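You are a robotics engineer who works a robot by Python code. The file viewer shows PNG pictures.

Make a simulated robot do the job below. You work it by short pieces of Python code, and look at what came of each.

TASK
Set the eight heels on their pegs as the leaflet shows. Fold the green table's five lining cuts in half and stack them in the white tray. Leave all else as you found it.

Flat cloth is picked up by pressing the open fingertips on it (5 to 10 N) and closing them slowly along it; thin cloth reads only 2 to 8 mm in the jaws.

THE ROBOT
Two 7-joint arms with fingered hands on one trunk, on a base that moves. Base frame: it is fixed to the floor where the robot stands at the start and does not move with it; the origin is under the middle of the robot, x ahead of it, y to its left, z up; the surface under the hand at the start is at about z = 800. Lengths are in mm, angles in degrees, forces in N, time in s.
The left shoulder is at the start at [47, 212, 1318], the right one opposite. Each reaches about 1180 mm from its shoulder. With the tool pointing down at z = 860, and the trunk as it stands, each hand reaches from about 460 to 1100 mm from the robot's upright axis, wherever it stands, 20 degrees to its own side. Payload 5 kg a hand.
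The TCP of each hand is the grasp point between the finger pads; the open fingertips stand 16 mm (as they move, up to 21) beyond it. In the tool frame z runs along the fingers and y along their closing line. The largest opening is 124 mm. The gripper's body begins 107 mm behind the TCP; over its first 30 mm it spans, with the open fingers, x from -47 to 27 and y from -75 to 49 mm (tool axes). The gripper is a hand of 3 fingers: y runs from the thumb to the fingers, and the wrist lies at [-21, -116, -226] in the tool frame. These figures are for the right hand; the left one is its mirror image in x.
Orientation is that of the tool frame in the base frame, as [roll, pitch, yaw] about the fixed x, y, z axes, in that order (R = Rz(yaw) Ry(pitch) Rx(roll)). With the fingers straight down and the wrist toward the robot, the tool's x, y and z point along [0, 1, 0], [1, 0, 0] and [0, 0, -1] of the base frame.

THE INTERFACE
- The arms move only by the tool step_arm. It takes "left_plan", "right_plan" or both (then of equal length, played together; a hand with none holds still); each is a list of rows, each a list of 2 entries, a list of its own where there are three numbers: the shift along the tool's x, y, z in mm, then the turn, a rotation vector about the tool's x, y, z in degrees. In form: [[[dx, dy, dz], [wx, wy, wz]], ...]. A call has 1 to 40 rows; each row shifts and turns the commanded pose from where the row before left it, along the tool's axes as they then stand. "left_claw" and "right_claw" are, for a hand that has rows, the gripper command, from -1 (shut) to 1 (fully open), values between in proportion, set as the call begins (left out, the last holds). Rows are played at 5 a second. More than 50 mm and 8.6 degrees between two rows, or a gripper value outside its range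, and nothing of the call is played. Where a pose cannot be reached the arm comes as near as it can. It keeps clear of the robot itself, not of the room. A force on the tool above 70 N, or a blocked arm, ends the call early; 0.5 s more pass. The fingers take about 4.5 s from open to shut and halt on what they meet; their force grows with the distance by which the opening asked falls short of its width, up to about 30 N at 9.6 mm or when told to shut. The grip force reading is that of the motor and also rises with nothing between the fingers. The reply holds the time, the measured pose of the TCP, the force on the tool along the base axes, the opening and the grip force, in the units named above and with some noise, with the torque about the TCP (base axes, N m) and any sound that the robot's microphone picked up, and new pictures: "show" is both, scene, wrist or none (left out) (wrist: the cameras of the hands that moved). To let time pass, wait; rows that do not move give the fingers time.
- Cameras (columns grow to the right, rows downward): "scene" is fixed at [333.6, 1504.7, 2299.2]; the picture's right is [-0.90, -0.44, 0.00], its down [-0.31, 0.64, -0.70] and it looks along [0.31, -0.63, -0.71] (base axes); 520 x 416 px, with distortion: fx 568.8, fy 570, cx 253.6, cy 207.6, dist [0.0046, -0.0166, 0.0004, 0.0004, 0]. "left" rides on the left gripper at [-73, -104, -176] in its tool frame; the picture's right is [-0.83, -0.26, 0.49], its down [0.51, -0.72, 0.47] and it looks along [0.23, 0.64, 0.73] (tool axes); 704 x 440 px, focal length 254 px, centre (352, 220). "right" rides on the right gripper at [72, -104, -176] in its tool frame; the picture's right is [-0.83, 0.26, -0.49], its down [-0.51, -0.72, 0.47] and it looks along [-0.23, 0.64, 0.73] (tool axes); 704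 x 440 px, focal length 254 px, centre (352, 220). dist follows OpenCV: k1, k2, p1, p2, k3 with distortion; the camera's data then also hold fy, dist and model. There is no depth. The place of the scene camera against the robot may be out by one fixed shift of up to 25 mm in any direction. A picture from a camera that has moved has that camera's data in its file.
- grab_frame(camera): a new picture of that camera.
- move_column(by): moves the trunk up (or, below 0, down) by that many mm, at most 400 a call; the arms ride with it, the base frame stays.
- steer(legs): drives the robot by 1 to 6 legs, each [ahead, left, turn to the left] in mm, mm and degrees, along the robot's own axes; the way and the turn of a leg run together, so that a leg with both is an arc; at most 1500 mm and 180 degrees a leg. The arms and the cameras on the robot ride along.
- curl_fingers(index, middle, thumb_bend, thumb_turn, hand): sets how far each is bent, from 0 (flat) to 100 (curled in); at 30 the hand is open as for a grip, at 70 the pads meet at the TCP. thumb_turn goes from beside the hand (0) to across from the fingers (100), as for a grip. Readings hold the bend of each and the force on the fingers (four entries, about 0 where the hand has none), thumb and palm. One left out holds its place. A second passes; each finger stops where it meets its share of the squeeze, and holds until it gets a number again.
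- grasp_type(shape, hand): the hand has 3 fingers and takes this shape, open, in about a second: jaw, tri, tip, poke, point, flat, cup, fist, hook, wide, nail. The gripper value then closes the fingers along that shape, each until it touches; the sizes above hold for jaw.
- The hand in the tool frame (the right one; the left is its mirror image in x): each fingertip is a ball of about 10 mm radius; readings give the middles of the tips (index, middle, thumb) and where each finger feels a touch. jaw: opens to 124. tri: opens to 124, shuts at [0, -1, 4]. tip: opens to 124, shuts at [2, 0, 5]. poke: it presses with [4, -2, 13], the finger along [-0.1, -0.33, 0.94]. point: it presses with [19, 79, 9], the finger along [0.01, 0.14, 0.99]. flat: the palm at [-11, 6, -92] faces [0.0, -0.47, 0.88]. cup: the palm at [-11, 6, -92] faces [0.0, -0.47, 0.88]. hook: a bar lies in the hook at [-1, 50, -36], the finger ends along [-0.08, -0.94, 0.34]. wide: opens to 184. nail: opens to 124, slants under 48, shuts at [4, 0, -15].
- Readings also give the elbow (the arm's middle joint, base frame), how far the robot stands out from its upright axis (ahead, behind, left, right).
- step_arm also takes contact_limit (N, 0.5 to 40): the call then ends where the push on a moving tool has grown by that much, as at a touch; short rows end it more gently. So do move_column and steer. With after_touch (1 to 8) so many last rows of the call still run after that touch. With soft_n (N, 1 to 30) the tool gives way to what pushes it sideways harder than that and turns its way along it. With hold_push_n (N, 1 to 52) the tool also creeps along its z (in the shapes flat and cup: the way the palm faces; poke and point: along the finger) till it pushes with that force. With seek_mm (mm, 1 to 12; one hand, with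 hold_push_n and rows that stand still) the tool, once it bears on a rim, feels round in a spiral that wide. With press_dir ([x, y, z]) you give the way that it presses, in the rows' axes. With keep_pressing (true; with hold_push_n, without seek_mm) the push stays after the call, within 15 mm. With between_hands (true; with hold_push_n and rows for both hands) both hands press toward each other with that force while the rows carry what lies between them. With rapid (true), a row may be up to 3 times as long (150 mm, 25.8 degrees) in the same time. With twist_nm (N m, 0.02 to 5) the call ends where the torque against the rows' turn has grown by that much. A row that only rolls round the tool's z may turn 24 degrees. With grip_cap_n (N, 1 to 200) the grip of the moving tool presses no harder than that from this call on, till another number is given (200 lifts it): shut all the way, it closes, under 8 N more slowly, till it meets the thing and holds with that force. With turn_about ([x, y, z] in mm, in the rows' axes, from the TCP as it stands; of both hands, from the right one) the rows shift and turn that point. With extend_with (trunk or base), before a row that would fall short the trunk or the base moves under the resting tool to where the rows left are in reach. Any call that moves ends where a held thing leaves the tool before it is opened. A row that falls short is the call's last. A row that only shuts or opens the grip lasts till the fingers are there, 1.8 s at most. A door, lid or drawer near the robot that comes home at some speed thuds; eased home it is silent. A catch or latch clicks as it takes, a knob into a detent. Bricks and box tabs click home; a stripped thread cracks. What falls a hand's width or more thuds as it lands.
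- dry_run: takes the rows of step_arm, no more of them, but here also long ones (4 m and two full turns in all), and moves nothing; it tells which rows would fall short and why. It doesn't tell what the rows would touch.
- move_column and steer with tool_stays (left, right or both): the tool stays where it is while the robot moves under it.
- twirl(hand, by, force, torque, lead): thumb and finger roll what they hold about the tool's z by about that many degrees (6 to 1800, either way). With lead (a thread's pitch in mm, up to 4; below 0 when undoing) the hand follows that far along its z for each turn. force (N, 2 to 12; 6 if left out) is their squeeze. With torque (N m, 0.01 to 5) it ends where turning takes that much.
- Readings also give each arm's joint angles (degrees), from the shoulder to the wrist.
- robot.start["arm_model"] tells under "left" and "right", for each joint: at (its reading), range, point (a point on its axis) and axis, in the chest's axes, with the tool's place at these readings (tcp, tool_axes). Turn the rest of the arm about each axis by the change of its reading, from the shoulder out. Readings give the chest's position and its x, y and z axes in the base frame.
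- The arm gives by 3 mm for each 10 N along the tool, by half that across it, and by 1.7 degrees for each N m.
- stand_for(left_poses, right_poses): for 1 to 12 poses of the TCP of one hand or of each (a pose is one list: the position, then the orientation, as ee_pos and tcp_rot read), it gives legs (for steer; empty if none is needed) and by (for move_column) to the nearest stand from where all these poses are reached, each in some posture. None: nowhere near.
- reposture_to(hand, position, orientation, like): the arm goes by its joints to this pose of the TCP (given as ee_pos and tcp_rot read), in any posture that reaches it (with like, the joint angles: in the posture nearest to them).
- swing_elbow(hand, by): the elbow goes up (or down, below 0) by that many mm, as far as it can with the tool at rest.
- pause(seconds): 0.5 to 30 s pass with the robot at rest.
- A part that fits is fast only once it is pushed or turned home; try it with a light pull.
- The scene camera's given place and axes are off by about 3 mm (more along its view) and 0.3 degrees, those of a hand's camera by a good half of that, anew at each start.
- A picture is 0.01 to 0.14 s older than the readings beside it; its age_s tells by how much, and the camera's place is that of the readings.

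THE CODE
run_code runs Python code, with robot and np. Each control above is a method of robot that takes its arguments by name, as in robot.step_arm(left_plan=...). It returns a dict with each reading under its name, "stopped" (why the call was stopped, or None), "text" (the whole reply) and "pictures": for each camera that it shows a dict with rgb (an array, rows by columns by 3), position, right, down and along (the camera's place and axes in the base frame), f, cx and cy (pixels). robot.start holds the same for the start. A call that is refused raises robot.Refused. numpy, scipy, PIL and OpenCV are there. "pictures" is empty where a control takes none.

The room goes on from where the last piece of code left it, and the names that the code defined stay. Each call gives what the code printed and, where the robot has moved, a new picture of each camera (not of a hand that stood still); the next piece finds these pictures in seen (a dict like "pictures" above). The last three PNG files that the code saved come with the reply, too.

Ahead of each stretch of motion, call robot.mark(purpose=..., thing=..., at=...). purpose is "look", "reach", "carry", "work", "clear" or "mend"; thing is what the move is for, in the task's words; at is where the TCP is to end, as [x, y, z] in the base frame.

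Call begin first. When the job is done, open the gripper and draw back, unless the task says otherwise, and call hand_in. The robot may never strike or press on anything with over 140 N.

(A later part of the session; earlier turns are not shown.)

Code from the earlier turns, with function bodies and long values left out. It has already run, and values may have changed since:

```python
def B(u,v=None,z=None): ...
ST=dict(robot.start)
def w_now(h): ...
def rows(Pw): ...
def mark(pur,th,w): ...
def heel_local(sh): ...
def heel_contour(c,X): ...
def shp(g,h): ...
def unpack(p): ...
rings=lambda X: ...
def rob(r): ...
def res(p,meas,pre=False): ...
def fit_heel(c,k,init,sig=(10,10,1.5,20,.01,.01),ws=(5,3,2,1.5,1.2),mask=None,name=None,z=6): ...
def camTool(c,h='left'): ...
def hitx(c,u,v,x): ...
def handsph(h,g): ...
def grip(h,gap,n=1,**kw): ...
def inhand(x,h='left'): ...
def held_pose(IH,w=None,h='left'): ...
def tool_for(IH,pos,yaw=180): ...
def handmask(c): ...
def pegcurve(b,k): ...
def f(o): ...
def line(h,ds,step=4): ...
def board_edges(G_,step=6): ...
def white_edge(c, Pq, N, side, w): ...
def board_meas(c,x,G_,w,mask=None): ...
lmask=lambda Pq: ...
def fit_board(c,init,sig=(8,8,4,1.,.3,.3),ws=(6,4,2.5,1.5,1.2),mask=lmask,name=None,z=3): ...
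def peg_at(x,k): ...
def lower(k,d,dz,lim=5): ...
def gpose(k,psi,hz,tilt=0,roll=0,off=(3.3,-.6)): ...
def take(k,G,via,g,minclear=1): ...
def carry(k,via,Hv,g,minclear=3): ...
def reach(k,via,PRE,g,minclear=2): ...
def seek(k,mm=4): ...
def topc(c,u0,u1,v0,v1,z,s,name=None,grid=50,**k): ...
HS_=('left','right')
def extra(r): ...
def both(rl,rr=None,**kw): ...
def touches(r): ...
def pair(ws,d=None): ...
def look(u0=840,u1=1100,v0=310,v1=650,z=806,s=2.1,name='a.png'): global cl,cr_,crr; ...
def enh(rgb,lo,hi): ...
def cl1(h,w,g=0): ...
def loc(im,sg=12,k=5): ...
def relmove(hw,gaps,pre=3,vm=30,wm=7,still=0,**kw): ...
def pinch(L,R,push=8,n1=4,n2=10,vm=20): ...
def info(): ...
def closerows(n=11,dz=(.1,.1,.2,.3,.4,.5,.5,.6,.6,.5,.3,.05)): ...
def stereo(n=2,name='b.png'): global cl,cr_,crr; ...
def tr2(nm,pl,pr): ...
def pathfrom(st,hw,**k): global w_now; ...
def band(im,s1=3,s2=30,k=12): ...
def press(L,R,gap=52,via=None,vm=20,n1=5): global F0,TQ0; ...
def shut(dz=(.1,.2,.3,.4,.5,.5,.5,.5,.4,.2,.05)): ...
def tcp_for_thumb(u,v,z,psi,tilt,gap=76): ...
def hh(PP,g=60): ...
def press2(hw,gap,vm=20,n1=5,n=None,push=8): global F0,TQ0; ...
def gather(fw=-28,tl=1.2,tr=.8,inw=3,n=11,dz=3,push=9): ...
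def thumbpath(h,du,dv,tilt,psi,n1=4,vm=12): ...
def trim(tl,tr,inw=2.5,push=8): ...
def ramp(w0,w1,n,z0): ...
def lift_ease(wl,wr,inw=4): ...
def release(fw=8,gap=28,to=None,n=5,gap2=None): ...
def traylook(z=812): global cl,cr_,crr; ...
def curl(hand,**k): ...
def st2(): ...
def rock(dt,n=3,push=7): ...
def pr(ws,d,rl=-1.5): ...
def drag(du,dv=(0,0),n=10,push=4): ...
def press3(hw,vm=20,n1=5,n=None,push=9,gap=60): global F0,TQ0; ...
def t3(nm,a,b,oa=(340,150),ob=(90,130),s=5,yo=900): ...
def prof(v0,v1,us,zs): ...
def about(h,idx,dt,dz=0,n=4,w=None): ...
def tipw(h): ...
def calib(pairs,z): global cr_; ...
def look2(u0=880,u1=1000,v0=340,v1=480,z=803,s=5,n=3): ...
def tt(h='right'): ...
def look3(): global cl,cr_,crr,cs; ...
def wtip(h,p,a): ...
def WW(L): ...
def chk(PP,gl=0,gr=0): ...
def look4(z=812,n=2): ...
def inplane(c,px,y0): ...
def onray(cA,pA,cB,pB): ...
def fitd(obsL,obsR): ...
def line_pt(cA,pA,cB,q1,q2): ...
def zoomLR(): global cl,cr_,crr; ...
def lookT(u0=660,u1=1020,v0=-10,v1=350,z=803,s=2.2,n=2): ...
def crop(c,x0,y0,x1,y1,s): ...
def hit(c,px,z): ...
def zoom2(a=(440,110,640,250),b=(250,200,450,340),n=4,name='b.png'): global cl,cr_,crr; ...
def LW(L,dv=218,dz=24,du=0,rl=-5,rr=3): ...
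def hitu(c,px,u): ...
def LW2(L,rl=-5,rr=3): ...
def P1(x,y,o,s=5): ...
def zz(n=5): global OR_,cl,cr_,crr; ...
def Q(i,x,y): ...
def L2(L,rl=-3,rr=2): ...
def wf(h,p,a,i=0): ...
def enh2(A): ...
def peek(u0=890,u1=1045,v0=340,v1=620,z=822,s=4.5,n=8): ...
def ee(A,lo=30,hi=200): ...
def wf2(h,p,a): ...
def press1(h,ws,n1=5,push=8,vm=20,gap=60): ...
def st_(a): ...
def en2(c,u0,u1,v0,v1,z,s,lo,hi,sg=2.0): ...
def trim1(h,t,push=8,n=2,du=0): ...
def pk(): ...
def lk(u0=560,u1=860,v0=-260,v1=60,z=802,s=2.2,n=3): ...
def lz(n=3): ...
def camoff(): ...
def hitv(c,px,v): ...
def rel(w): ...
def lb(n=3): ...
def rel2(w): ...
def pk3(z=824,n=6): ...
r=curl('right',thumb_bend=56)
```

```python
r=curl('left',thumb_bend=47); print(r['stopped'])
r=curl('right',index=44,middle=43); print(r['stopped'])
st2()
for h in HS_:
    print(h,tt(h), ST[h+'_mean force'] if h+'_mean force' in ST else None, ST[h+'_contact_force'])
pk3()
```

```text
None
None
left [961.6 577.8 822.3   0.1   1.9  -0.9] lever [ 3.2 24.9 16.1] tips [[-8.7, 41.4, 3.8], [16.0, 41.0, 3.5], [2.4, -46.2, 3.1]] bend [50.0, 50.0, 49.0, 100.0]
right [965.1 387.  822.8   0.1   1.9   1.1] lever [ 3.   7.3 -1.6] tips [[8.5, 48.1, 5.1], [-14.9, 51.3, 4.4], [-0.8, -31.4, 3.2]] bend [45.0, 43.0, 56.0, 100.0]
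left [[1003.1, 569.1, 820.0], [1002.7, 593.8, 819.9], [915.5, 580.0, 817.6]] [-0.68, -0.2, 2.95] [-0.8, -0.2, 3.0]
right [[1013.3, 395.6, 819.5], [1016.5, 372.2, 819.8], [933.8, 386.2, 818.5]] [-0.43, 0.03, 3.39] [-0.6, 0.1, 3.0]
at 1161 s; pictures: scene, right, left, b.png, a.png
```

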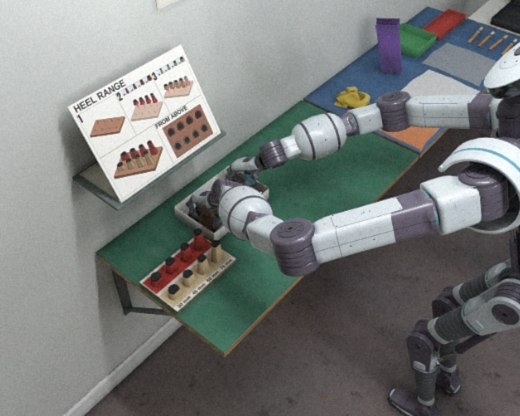

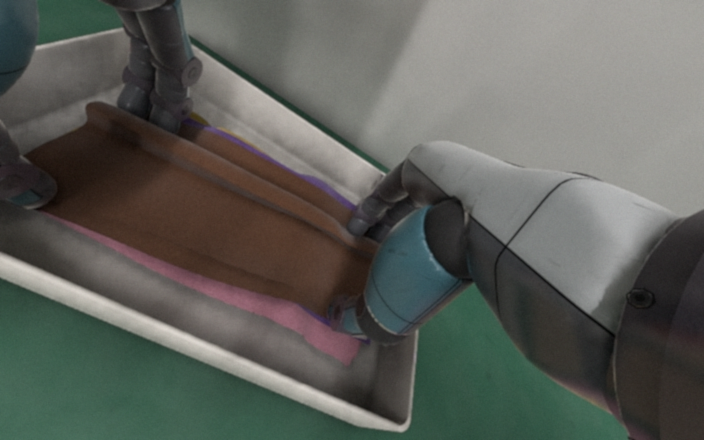

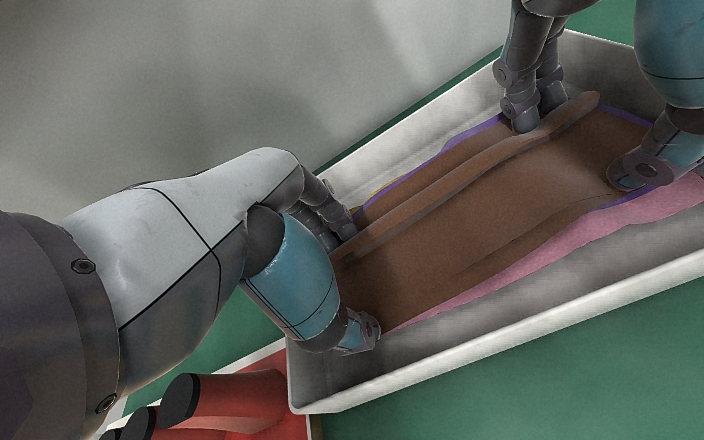

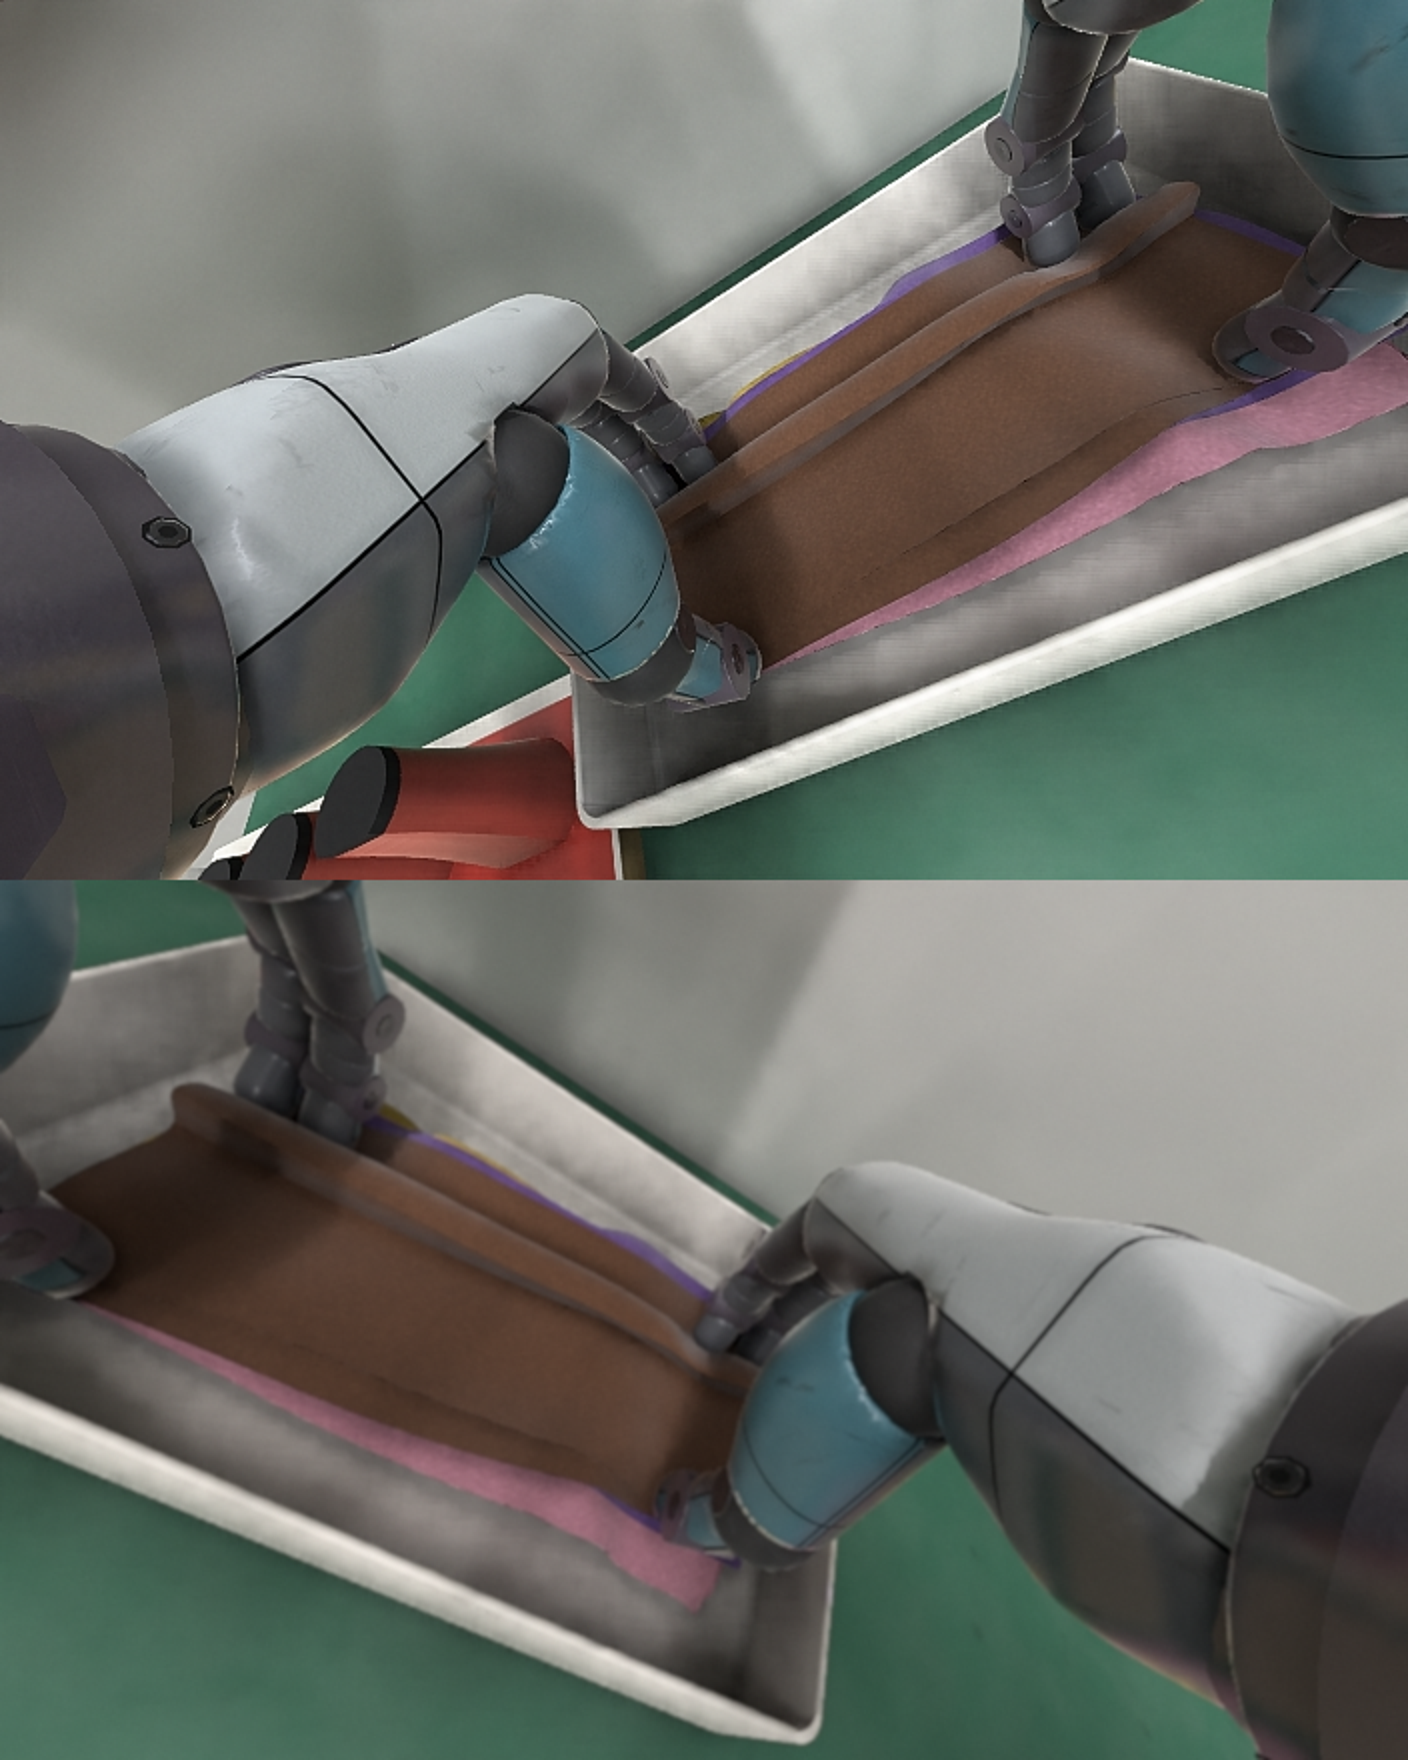

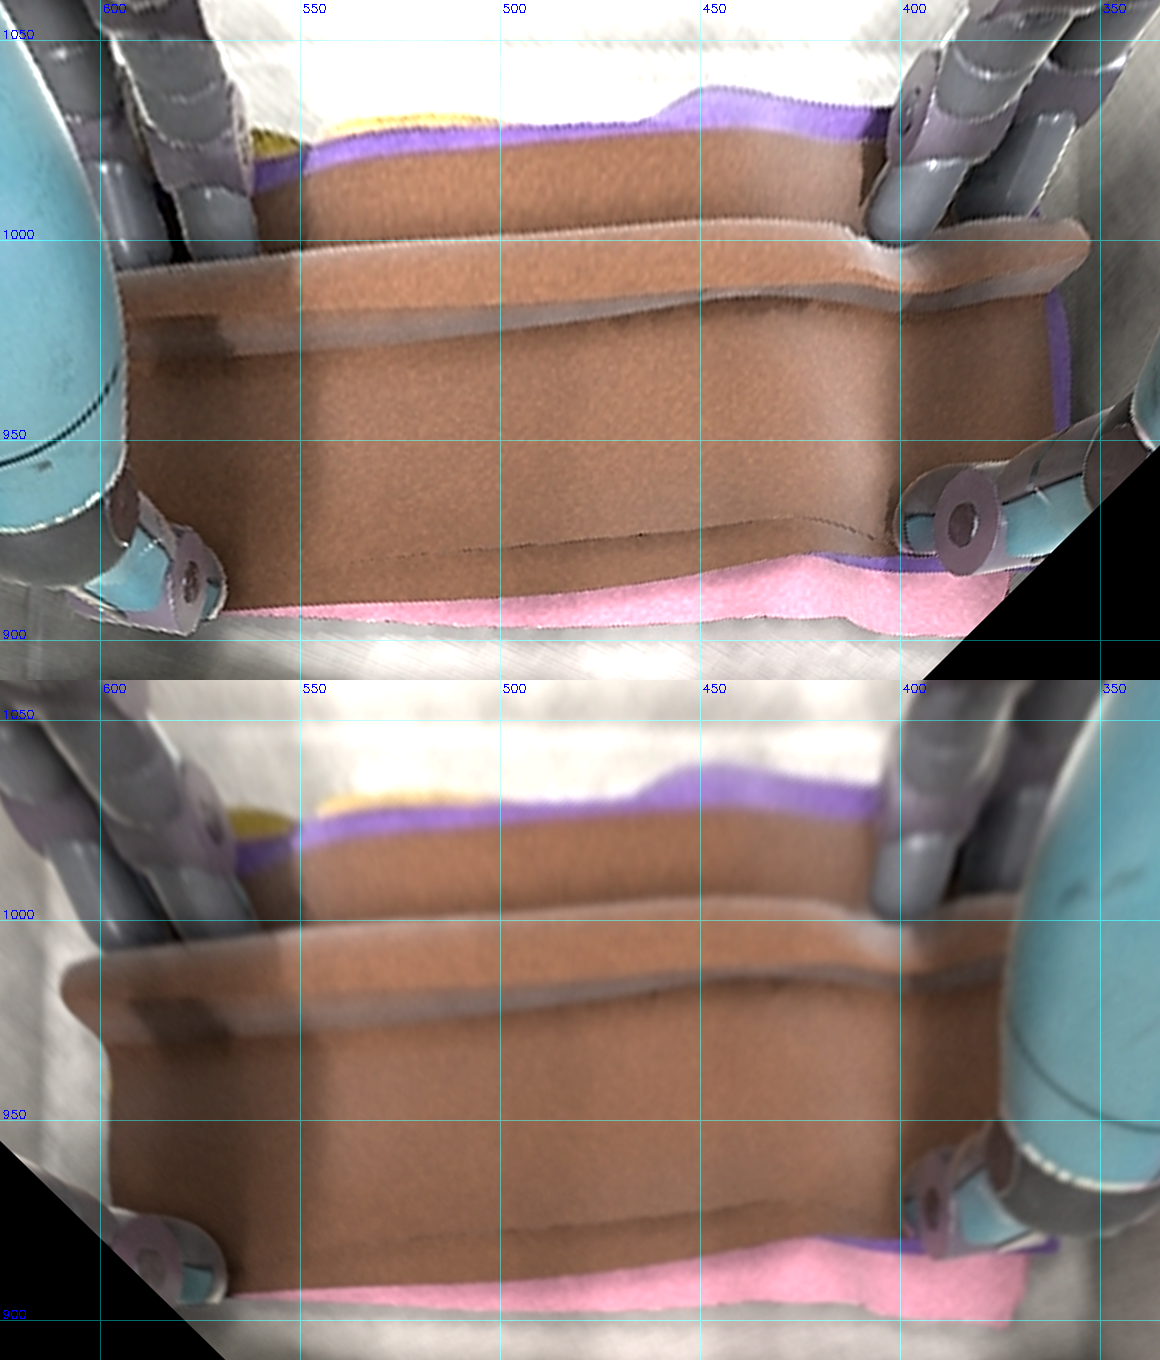

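```python
r=curl('left',index=41,middle=41); print(r['stopped'])
r=curl('right',index=39,middle=38); print(r['stopped'])
st2()
for h in HS_:
    print(h,tt(h), ST[h+'_mean force'] if h+'_mean force' in ST else None, ST[h+'_contact_force'])
pk3()
```

```text
None
None
left [961.6 577.8 822.   -0.    1.9  -0.9] lever [ 2.3 24.1 28.6] tips [[-8.9, 52.0, 5.2], [16.3, 54.7, 3.9], [2.4, -46.2, 3.1]] bend [42.0, 41.0, 48.0, 100.0]
right [965.1 386.6 822.2  -0.    1.8   1.1] lever [ 2.3 13.7 -1. ] tips [[8.6, 56.5, 4.5], [-15.4, 58.9, 4.3], [-0.8, -31.4, 3.2]] bend [39.0, 38.0, 53.0, 100.0]
left [[1013.8, 568.8, 818.7], [1016.4, 594.1, 819.7], [915.5, 580.1, 817.3]] [-0.83, -0.5, 2.17] [-0.7, -0.6, 2.1]
right [[1021.7, 395.2, 819.6], [1024.1, 371.2, 819.5], [933.8, 385.8, 818.0]] [-0.46, 0.28, 2.49] [-0.6, 0.5, 2.3]
at 1163 s; pictures: scene, right, left, b.png, a.png
```

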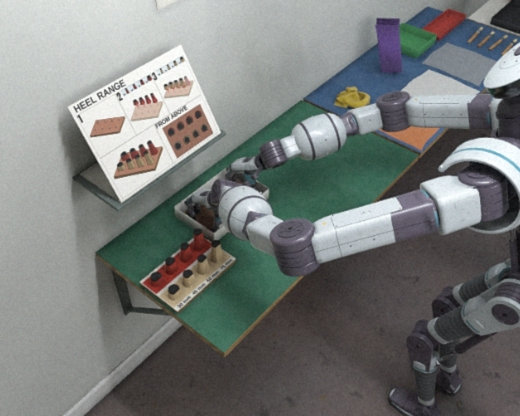

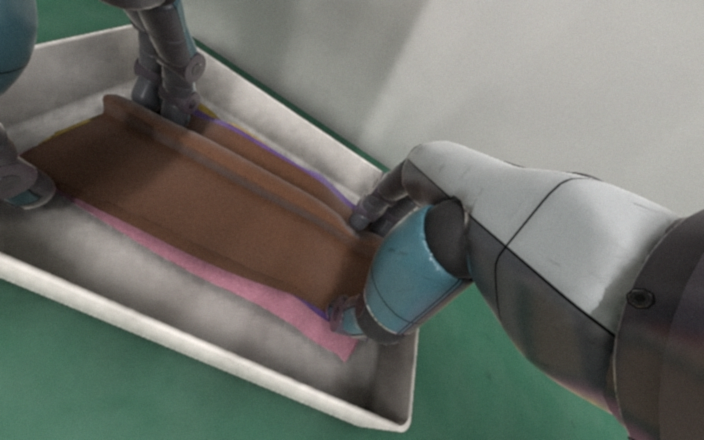

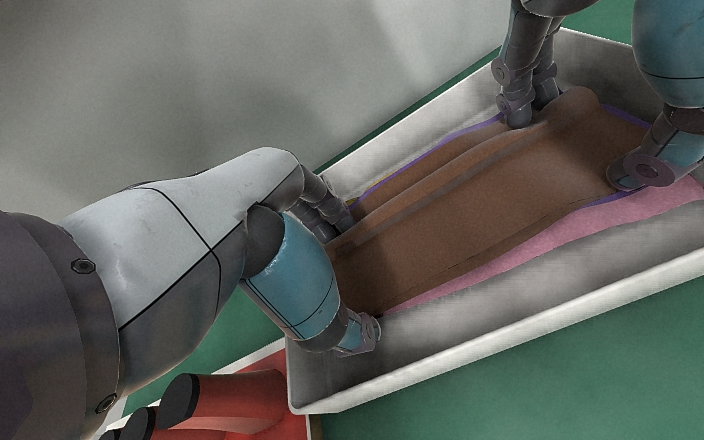

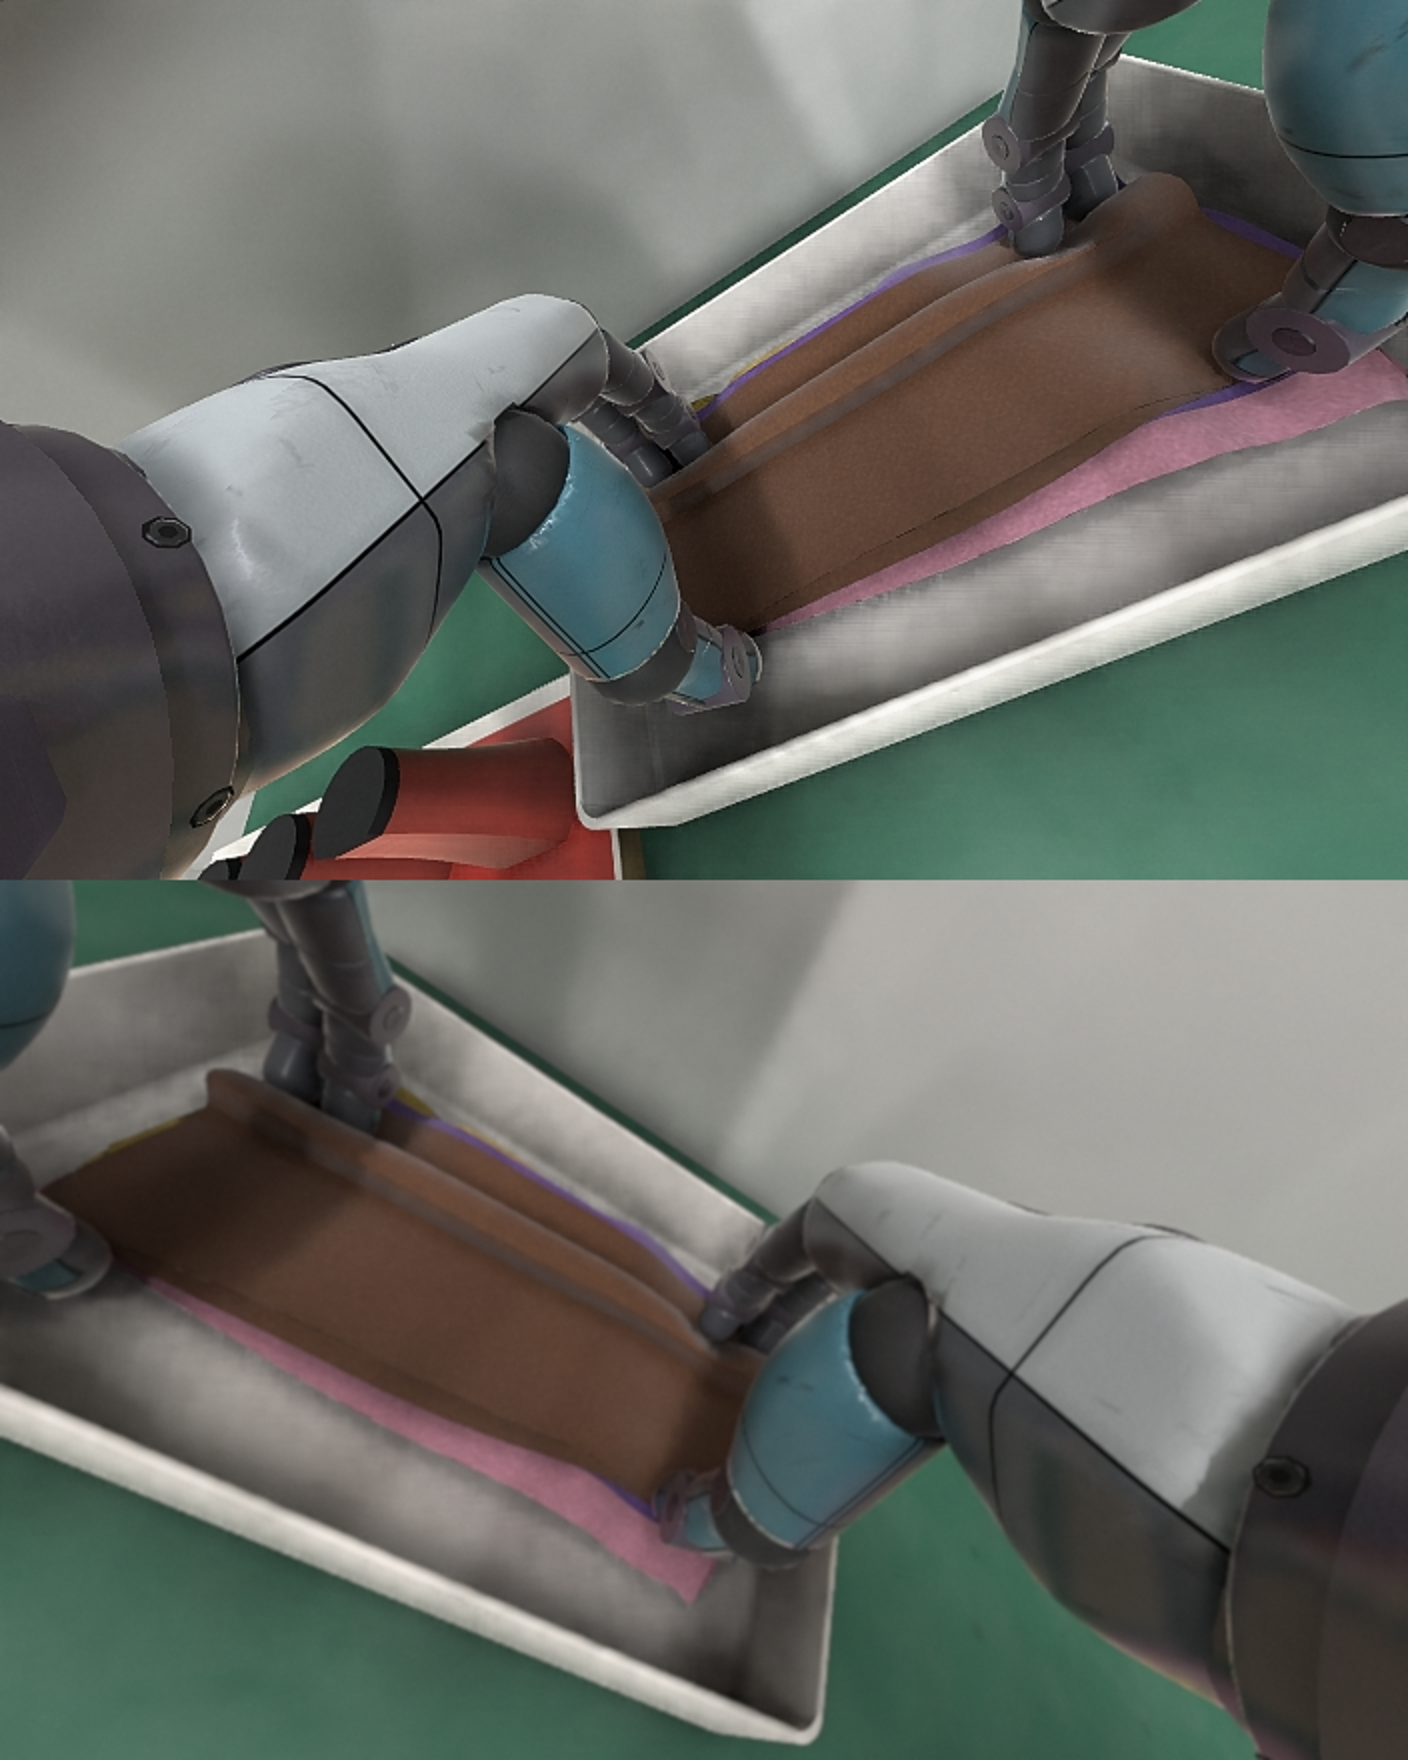

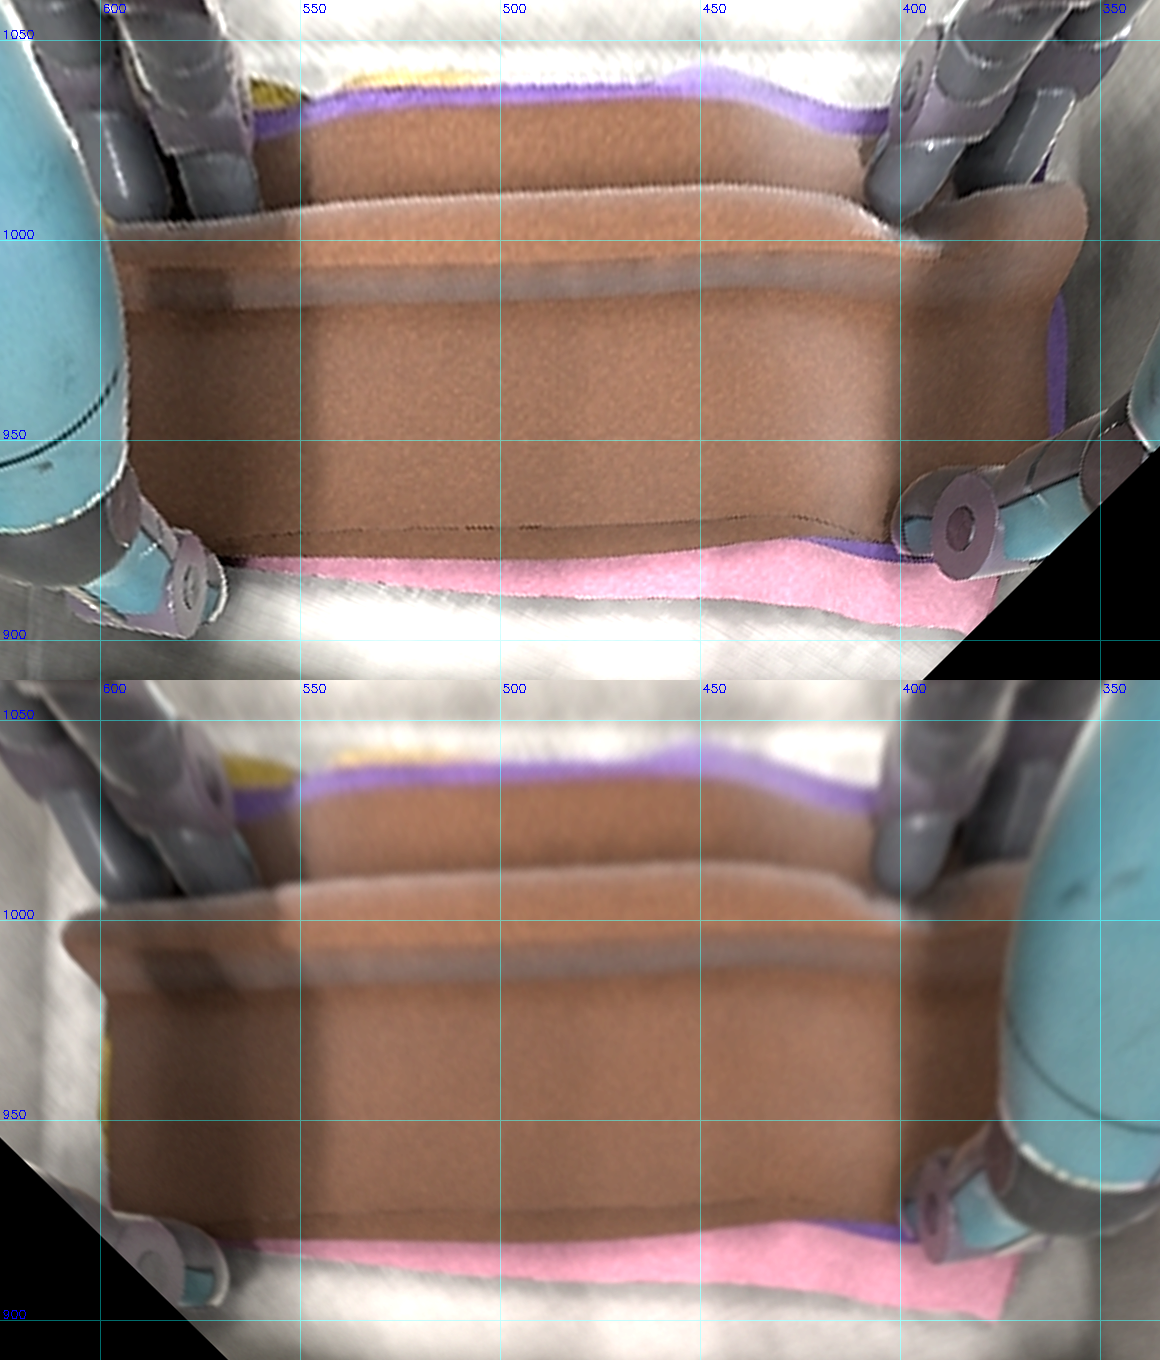

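```python
wl=w_now('left');wr=w_now('right')
robot.mark(purpose='clear',thing='brown lining cut',at=B([wl[0],wl[1],wl[2]+22]).tolist())
def up(w,dzs): return rows(np.array([w]+[w+[0,0,d,0,0,0] for d in dzs]))
dz=[2,5,10,16,22]
r=both(up(wl,dz),up(wr,dz)); print(r['stopped'])
st2()
pk3()
```

```text
STOPPED: stopped in row 5 (right hand): the held thing left the tool; the commanded pose is now the measured one
t 1164.4 left [962.8 578.2 842.3   0.1   1.7  -0.8] F [ 0.2 -0.4  0. ] gap 85.8 grip 0.1 ff [0.0, 0.0, 0.0, 0.0, 0.0, 0.0] q [ 89.  54. -92.  79.  55. -38.  45.] el [ 456.  763. 1215.]
t 1164.4 right [965.5 386.2 843.1  -0.    1.8   1.1] F [-0.3 -0.3  0. ] gap 74.8 grip 0.1 ff [0.0, 0.1, 0.0, 0.1, 0.0, 0.0] q [ 87.   2. -88.  62.  33. -64.  73.] el [ 604.   -4. 1144.]
['stopped in row 5 (right hand): the held thing left the tool; the commanded pose is now the measured one']
stopped in row 5 (right hand): the held thing left the tool; the commanded pose is now the measured one
left [962.8 578.2 842.3   0.1   1.7  -0.8] lever [   0.2 -123.   278.1] tips [[-8.9, 54.5, 4.9], [16.3, 54.7, 3.9], [2.4, -46.2, 3.1]] bend [42.0, 41.0, 48.0, 100.0]
right [965.5 386.2 843.1  -0.    1.8   1.1] lever [ 0. inf inf] tips [[9.3, 57.9, 5.4], [-15.4, 58.9, 4.3], [-1.0, -31.8, 2.7]] bend [39.0, 38.0, 52.0, 100.0]
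at 1165 s; pictures: scene, right, left, b.png, a.png
```

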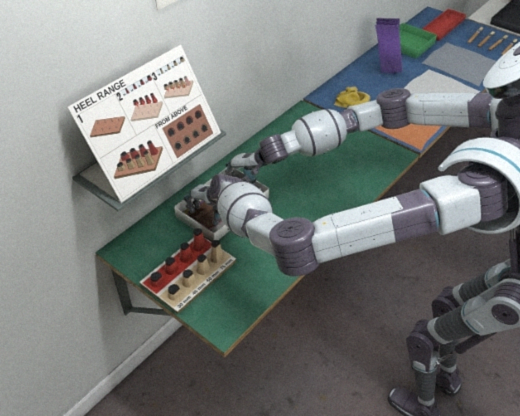

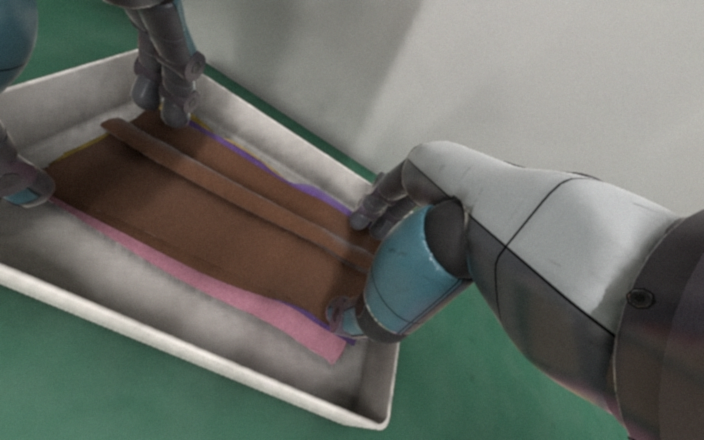

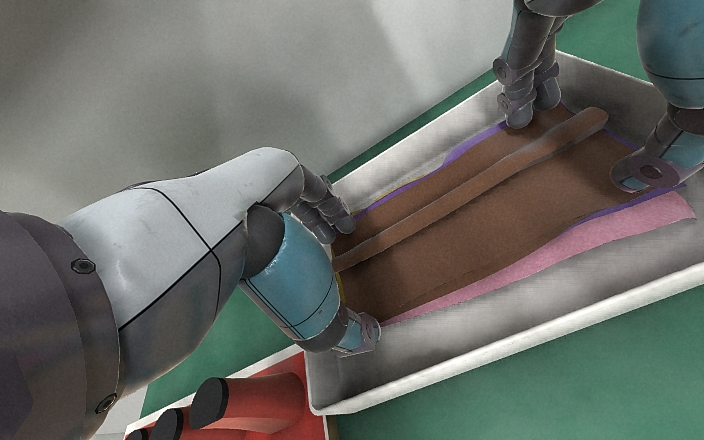

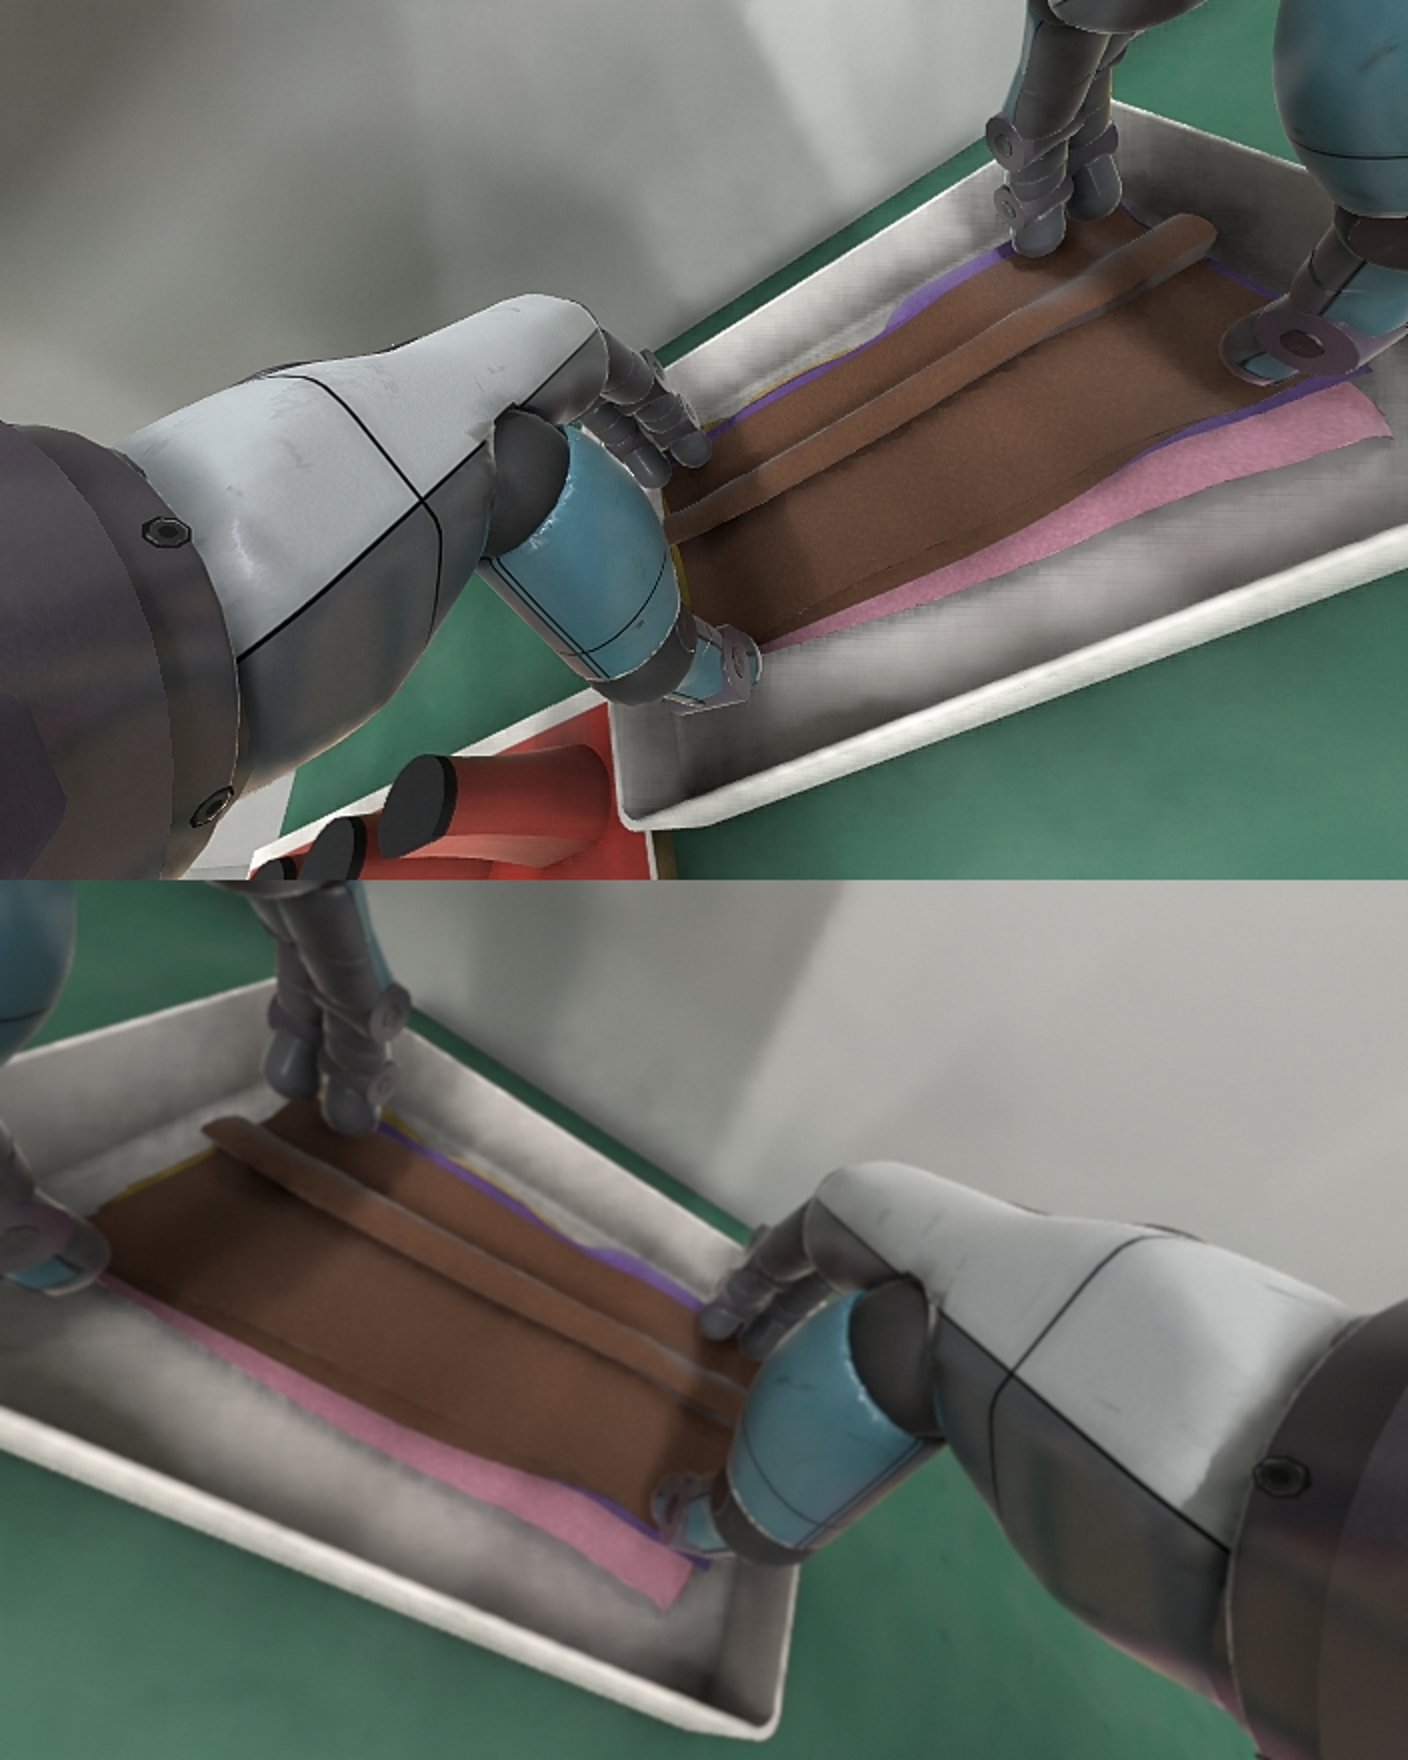

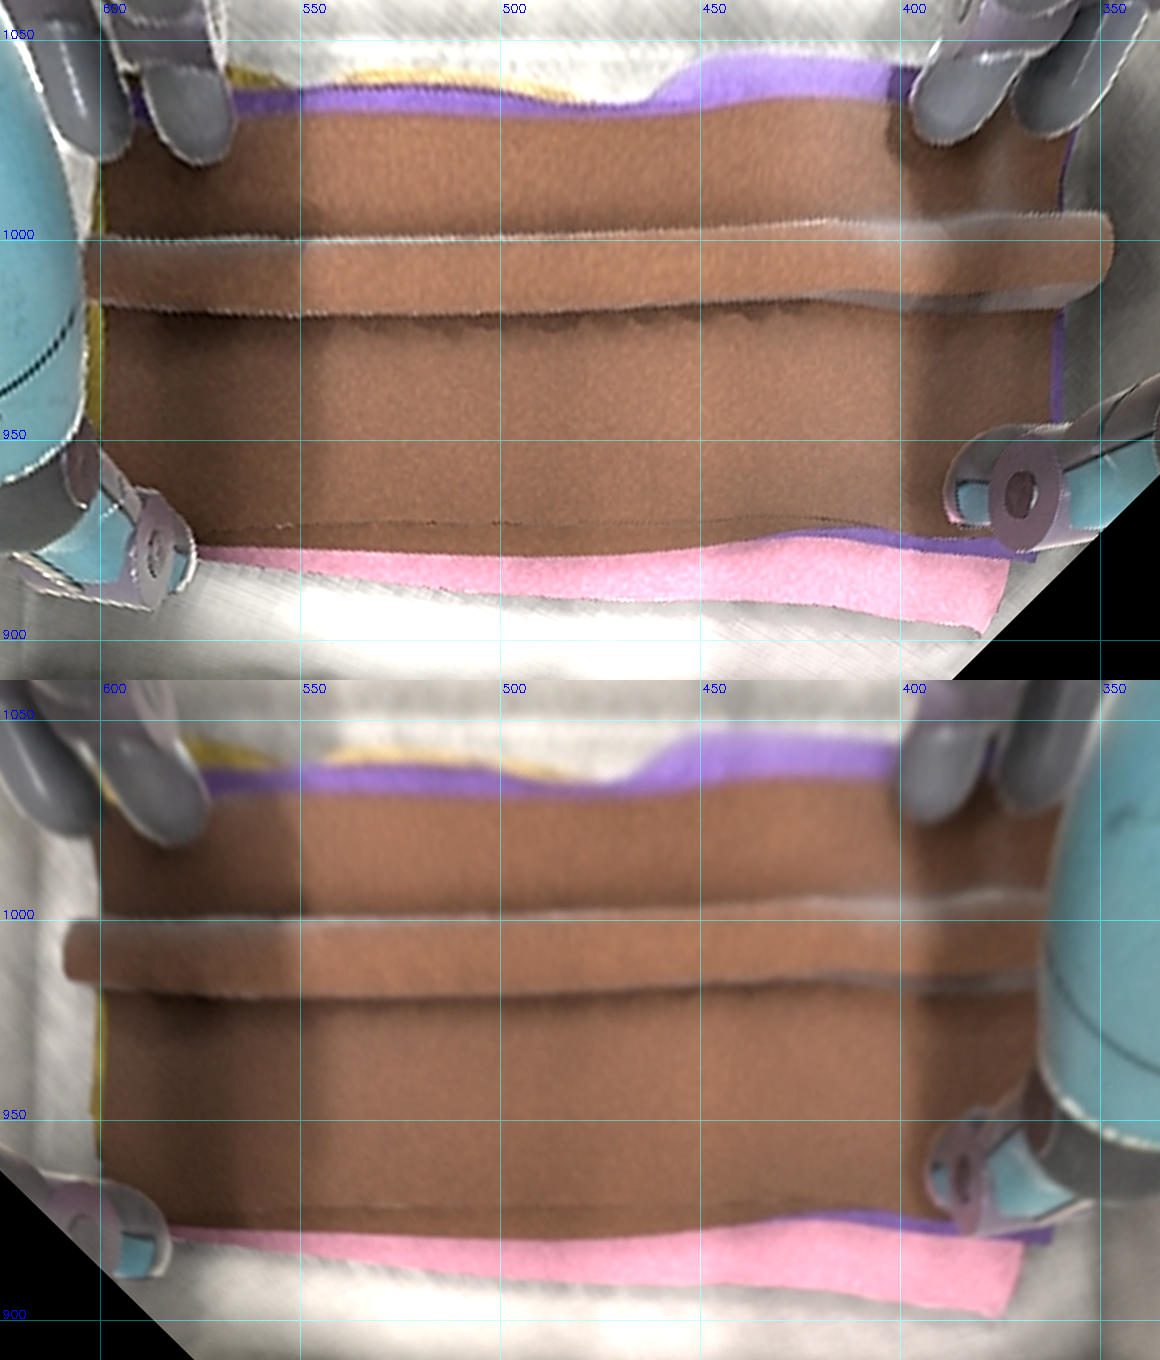

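```python
robot.mark(purpose='mend',thing='brown lining cut',at=B([970,577,824]).tolist())
curl('left',index=55,middle=55,thumb_bend=64)
curl('right',index=55,middle=54,thumb_bend=64)
st2()
wl=w_now('left');wr=w_now('right')
tl=np.array([971,576,828,0.1,1.7,-0.9]);tr=np.array([972.5,388,828,0.1,2.2,1.1])
def seg(w,t,ks,kz): 
    out=[w]
    for k,z in zip(ks,kz):
        x=w+(t-w)*k; x[2]=w[2]+(t[2]-w[2])*z; out.append(x)
    return rows(np.array(out))
ks=[.4,.85,1,1];kz=[.05,.3,.7,1]
r=both(seg(wl,tl,ks,kz),seg(wr,tr,ks,kz))
st2()
pk3()
```

```text
left [962.8 578.2 842.4  -0.    1.7  -0.9] lever [  0.3 -82.  185.4] tips [[-9.3, 33.4, 5.6], [16.1, 32.4, 4.5], [-0.7, -20.0, 4.3]] bend [55.0, 55.0, 65.0, 100.0]
right [965.4 386.2 843.   -0.    1.8   1. ] lever [  -0.1 -362.6 -196.3] tips [[8.6, 33.0, 5.2], [-15.6, 34.3, 4.6], [1.1, -20.1, 2.6]] bend [55.0, 54.0, 64.0, 100.0]
t 1168.1 left [971.6 575.7 828.1  -0.    1.7  -0.9] F [ 0.2 -0.4  0.2] gap 38.6 grip 0.1 ff [0.0, 0.0, 0.0, 0.0, 0.0, 0.1] q [ 88.  52. -92.  77.  55. -37.  44.] el [ 465.  754. 1207.]
t 1168.1 right [972.4 388.4 828.1   0.1   2.2   1.4] F [ 0.2 -0.   0.3] gap 38.9 grip 0.1 ff [0.0, 0.0, 0.0, 0.0, 0.1, 0.1] q [ 86.   1. -88.  59.  32. -62.  73.] el [ 600.    6. 1136.]
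left [971.6 575.7 828.1  -0.    1.7  -0.9] lever [  0.4 -91.9 157.1] tips [[-9.3, 33.4, 5.6], [16.1, 32.4, 4.5], [-0.7, -20.0, 4.3]] bend [55.0, 55.0, 65.0, 100.0]
right [972.4 388.4 828.1   0.1   2.2   1.4] lever [   0.3 -169.7   -9.2] tips [[8.6, 33.0, 5.2], [-15.6, 34.3, 4.6], [1.1, -20.1, 2.6]] bend [55.0, 54.0, 63.0, 100.0]
at 1168 s; pictures: scene, right, left, b.png, a.png
```

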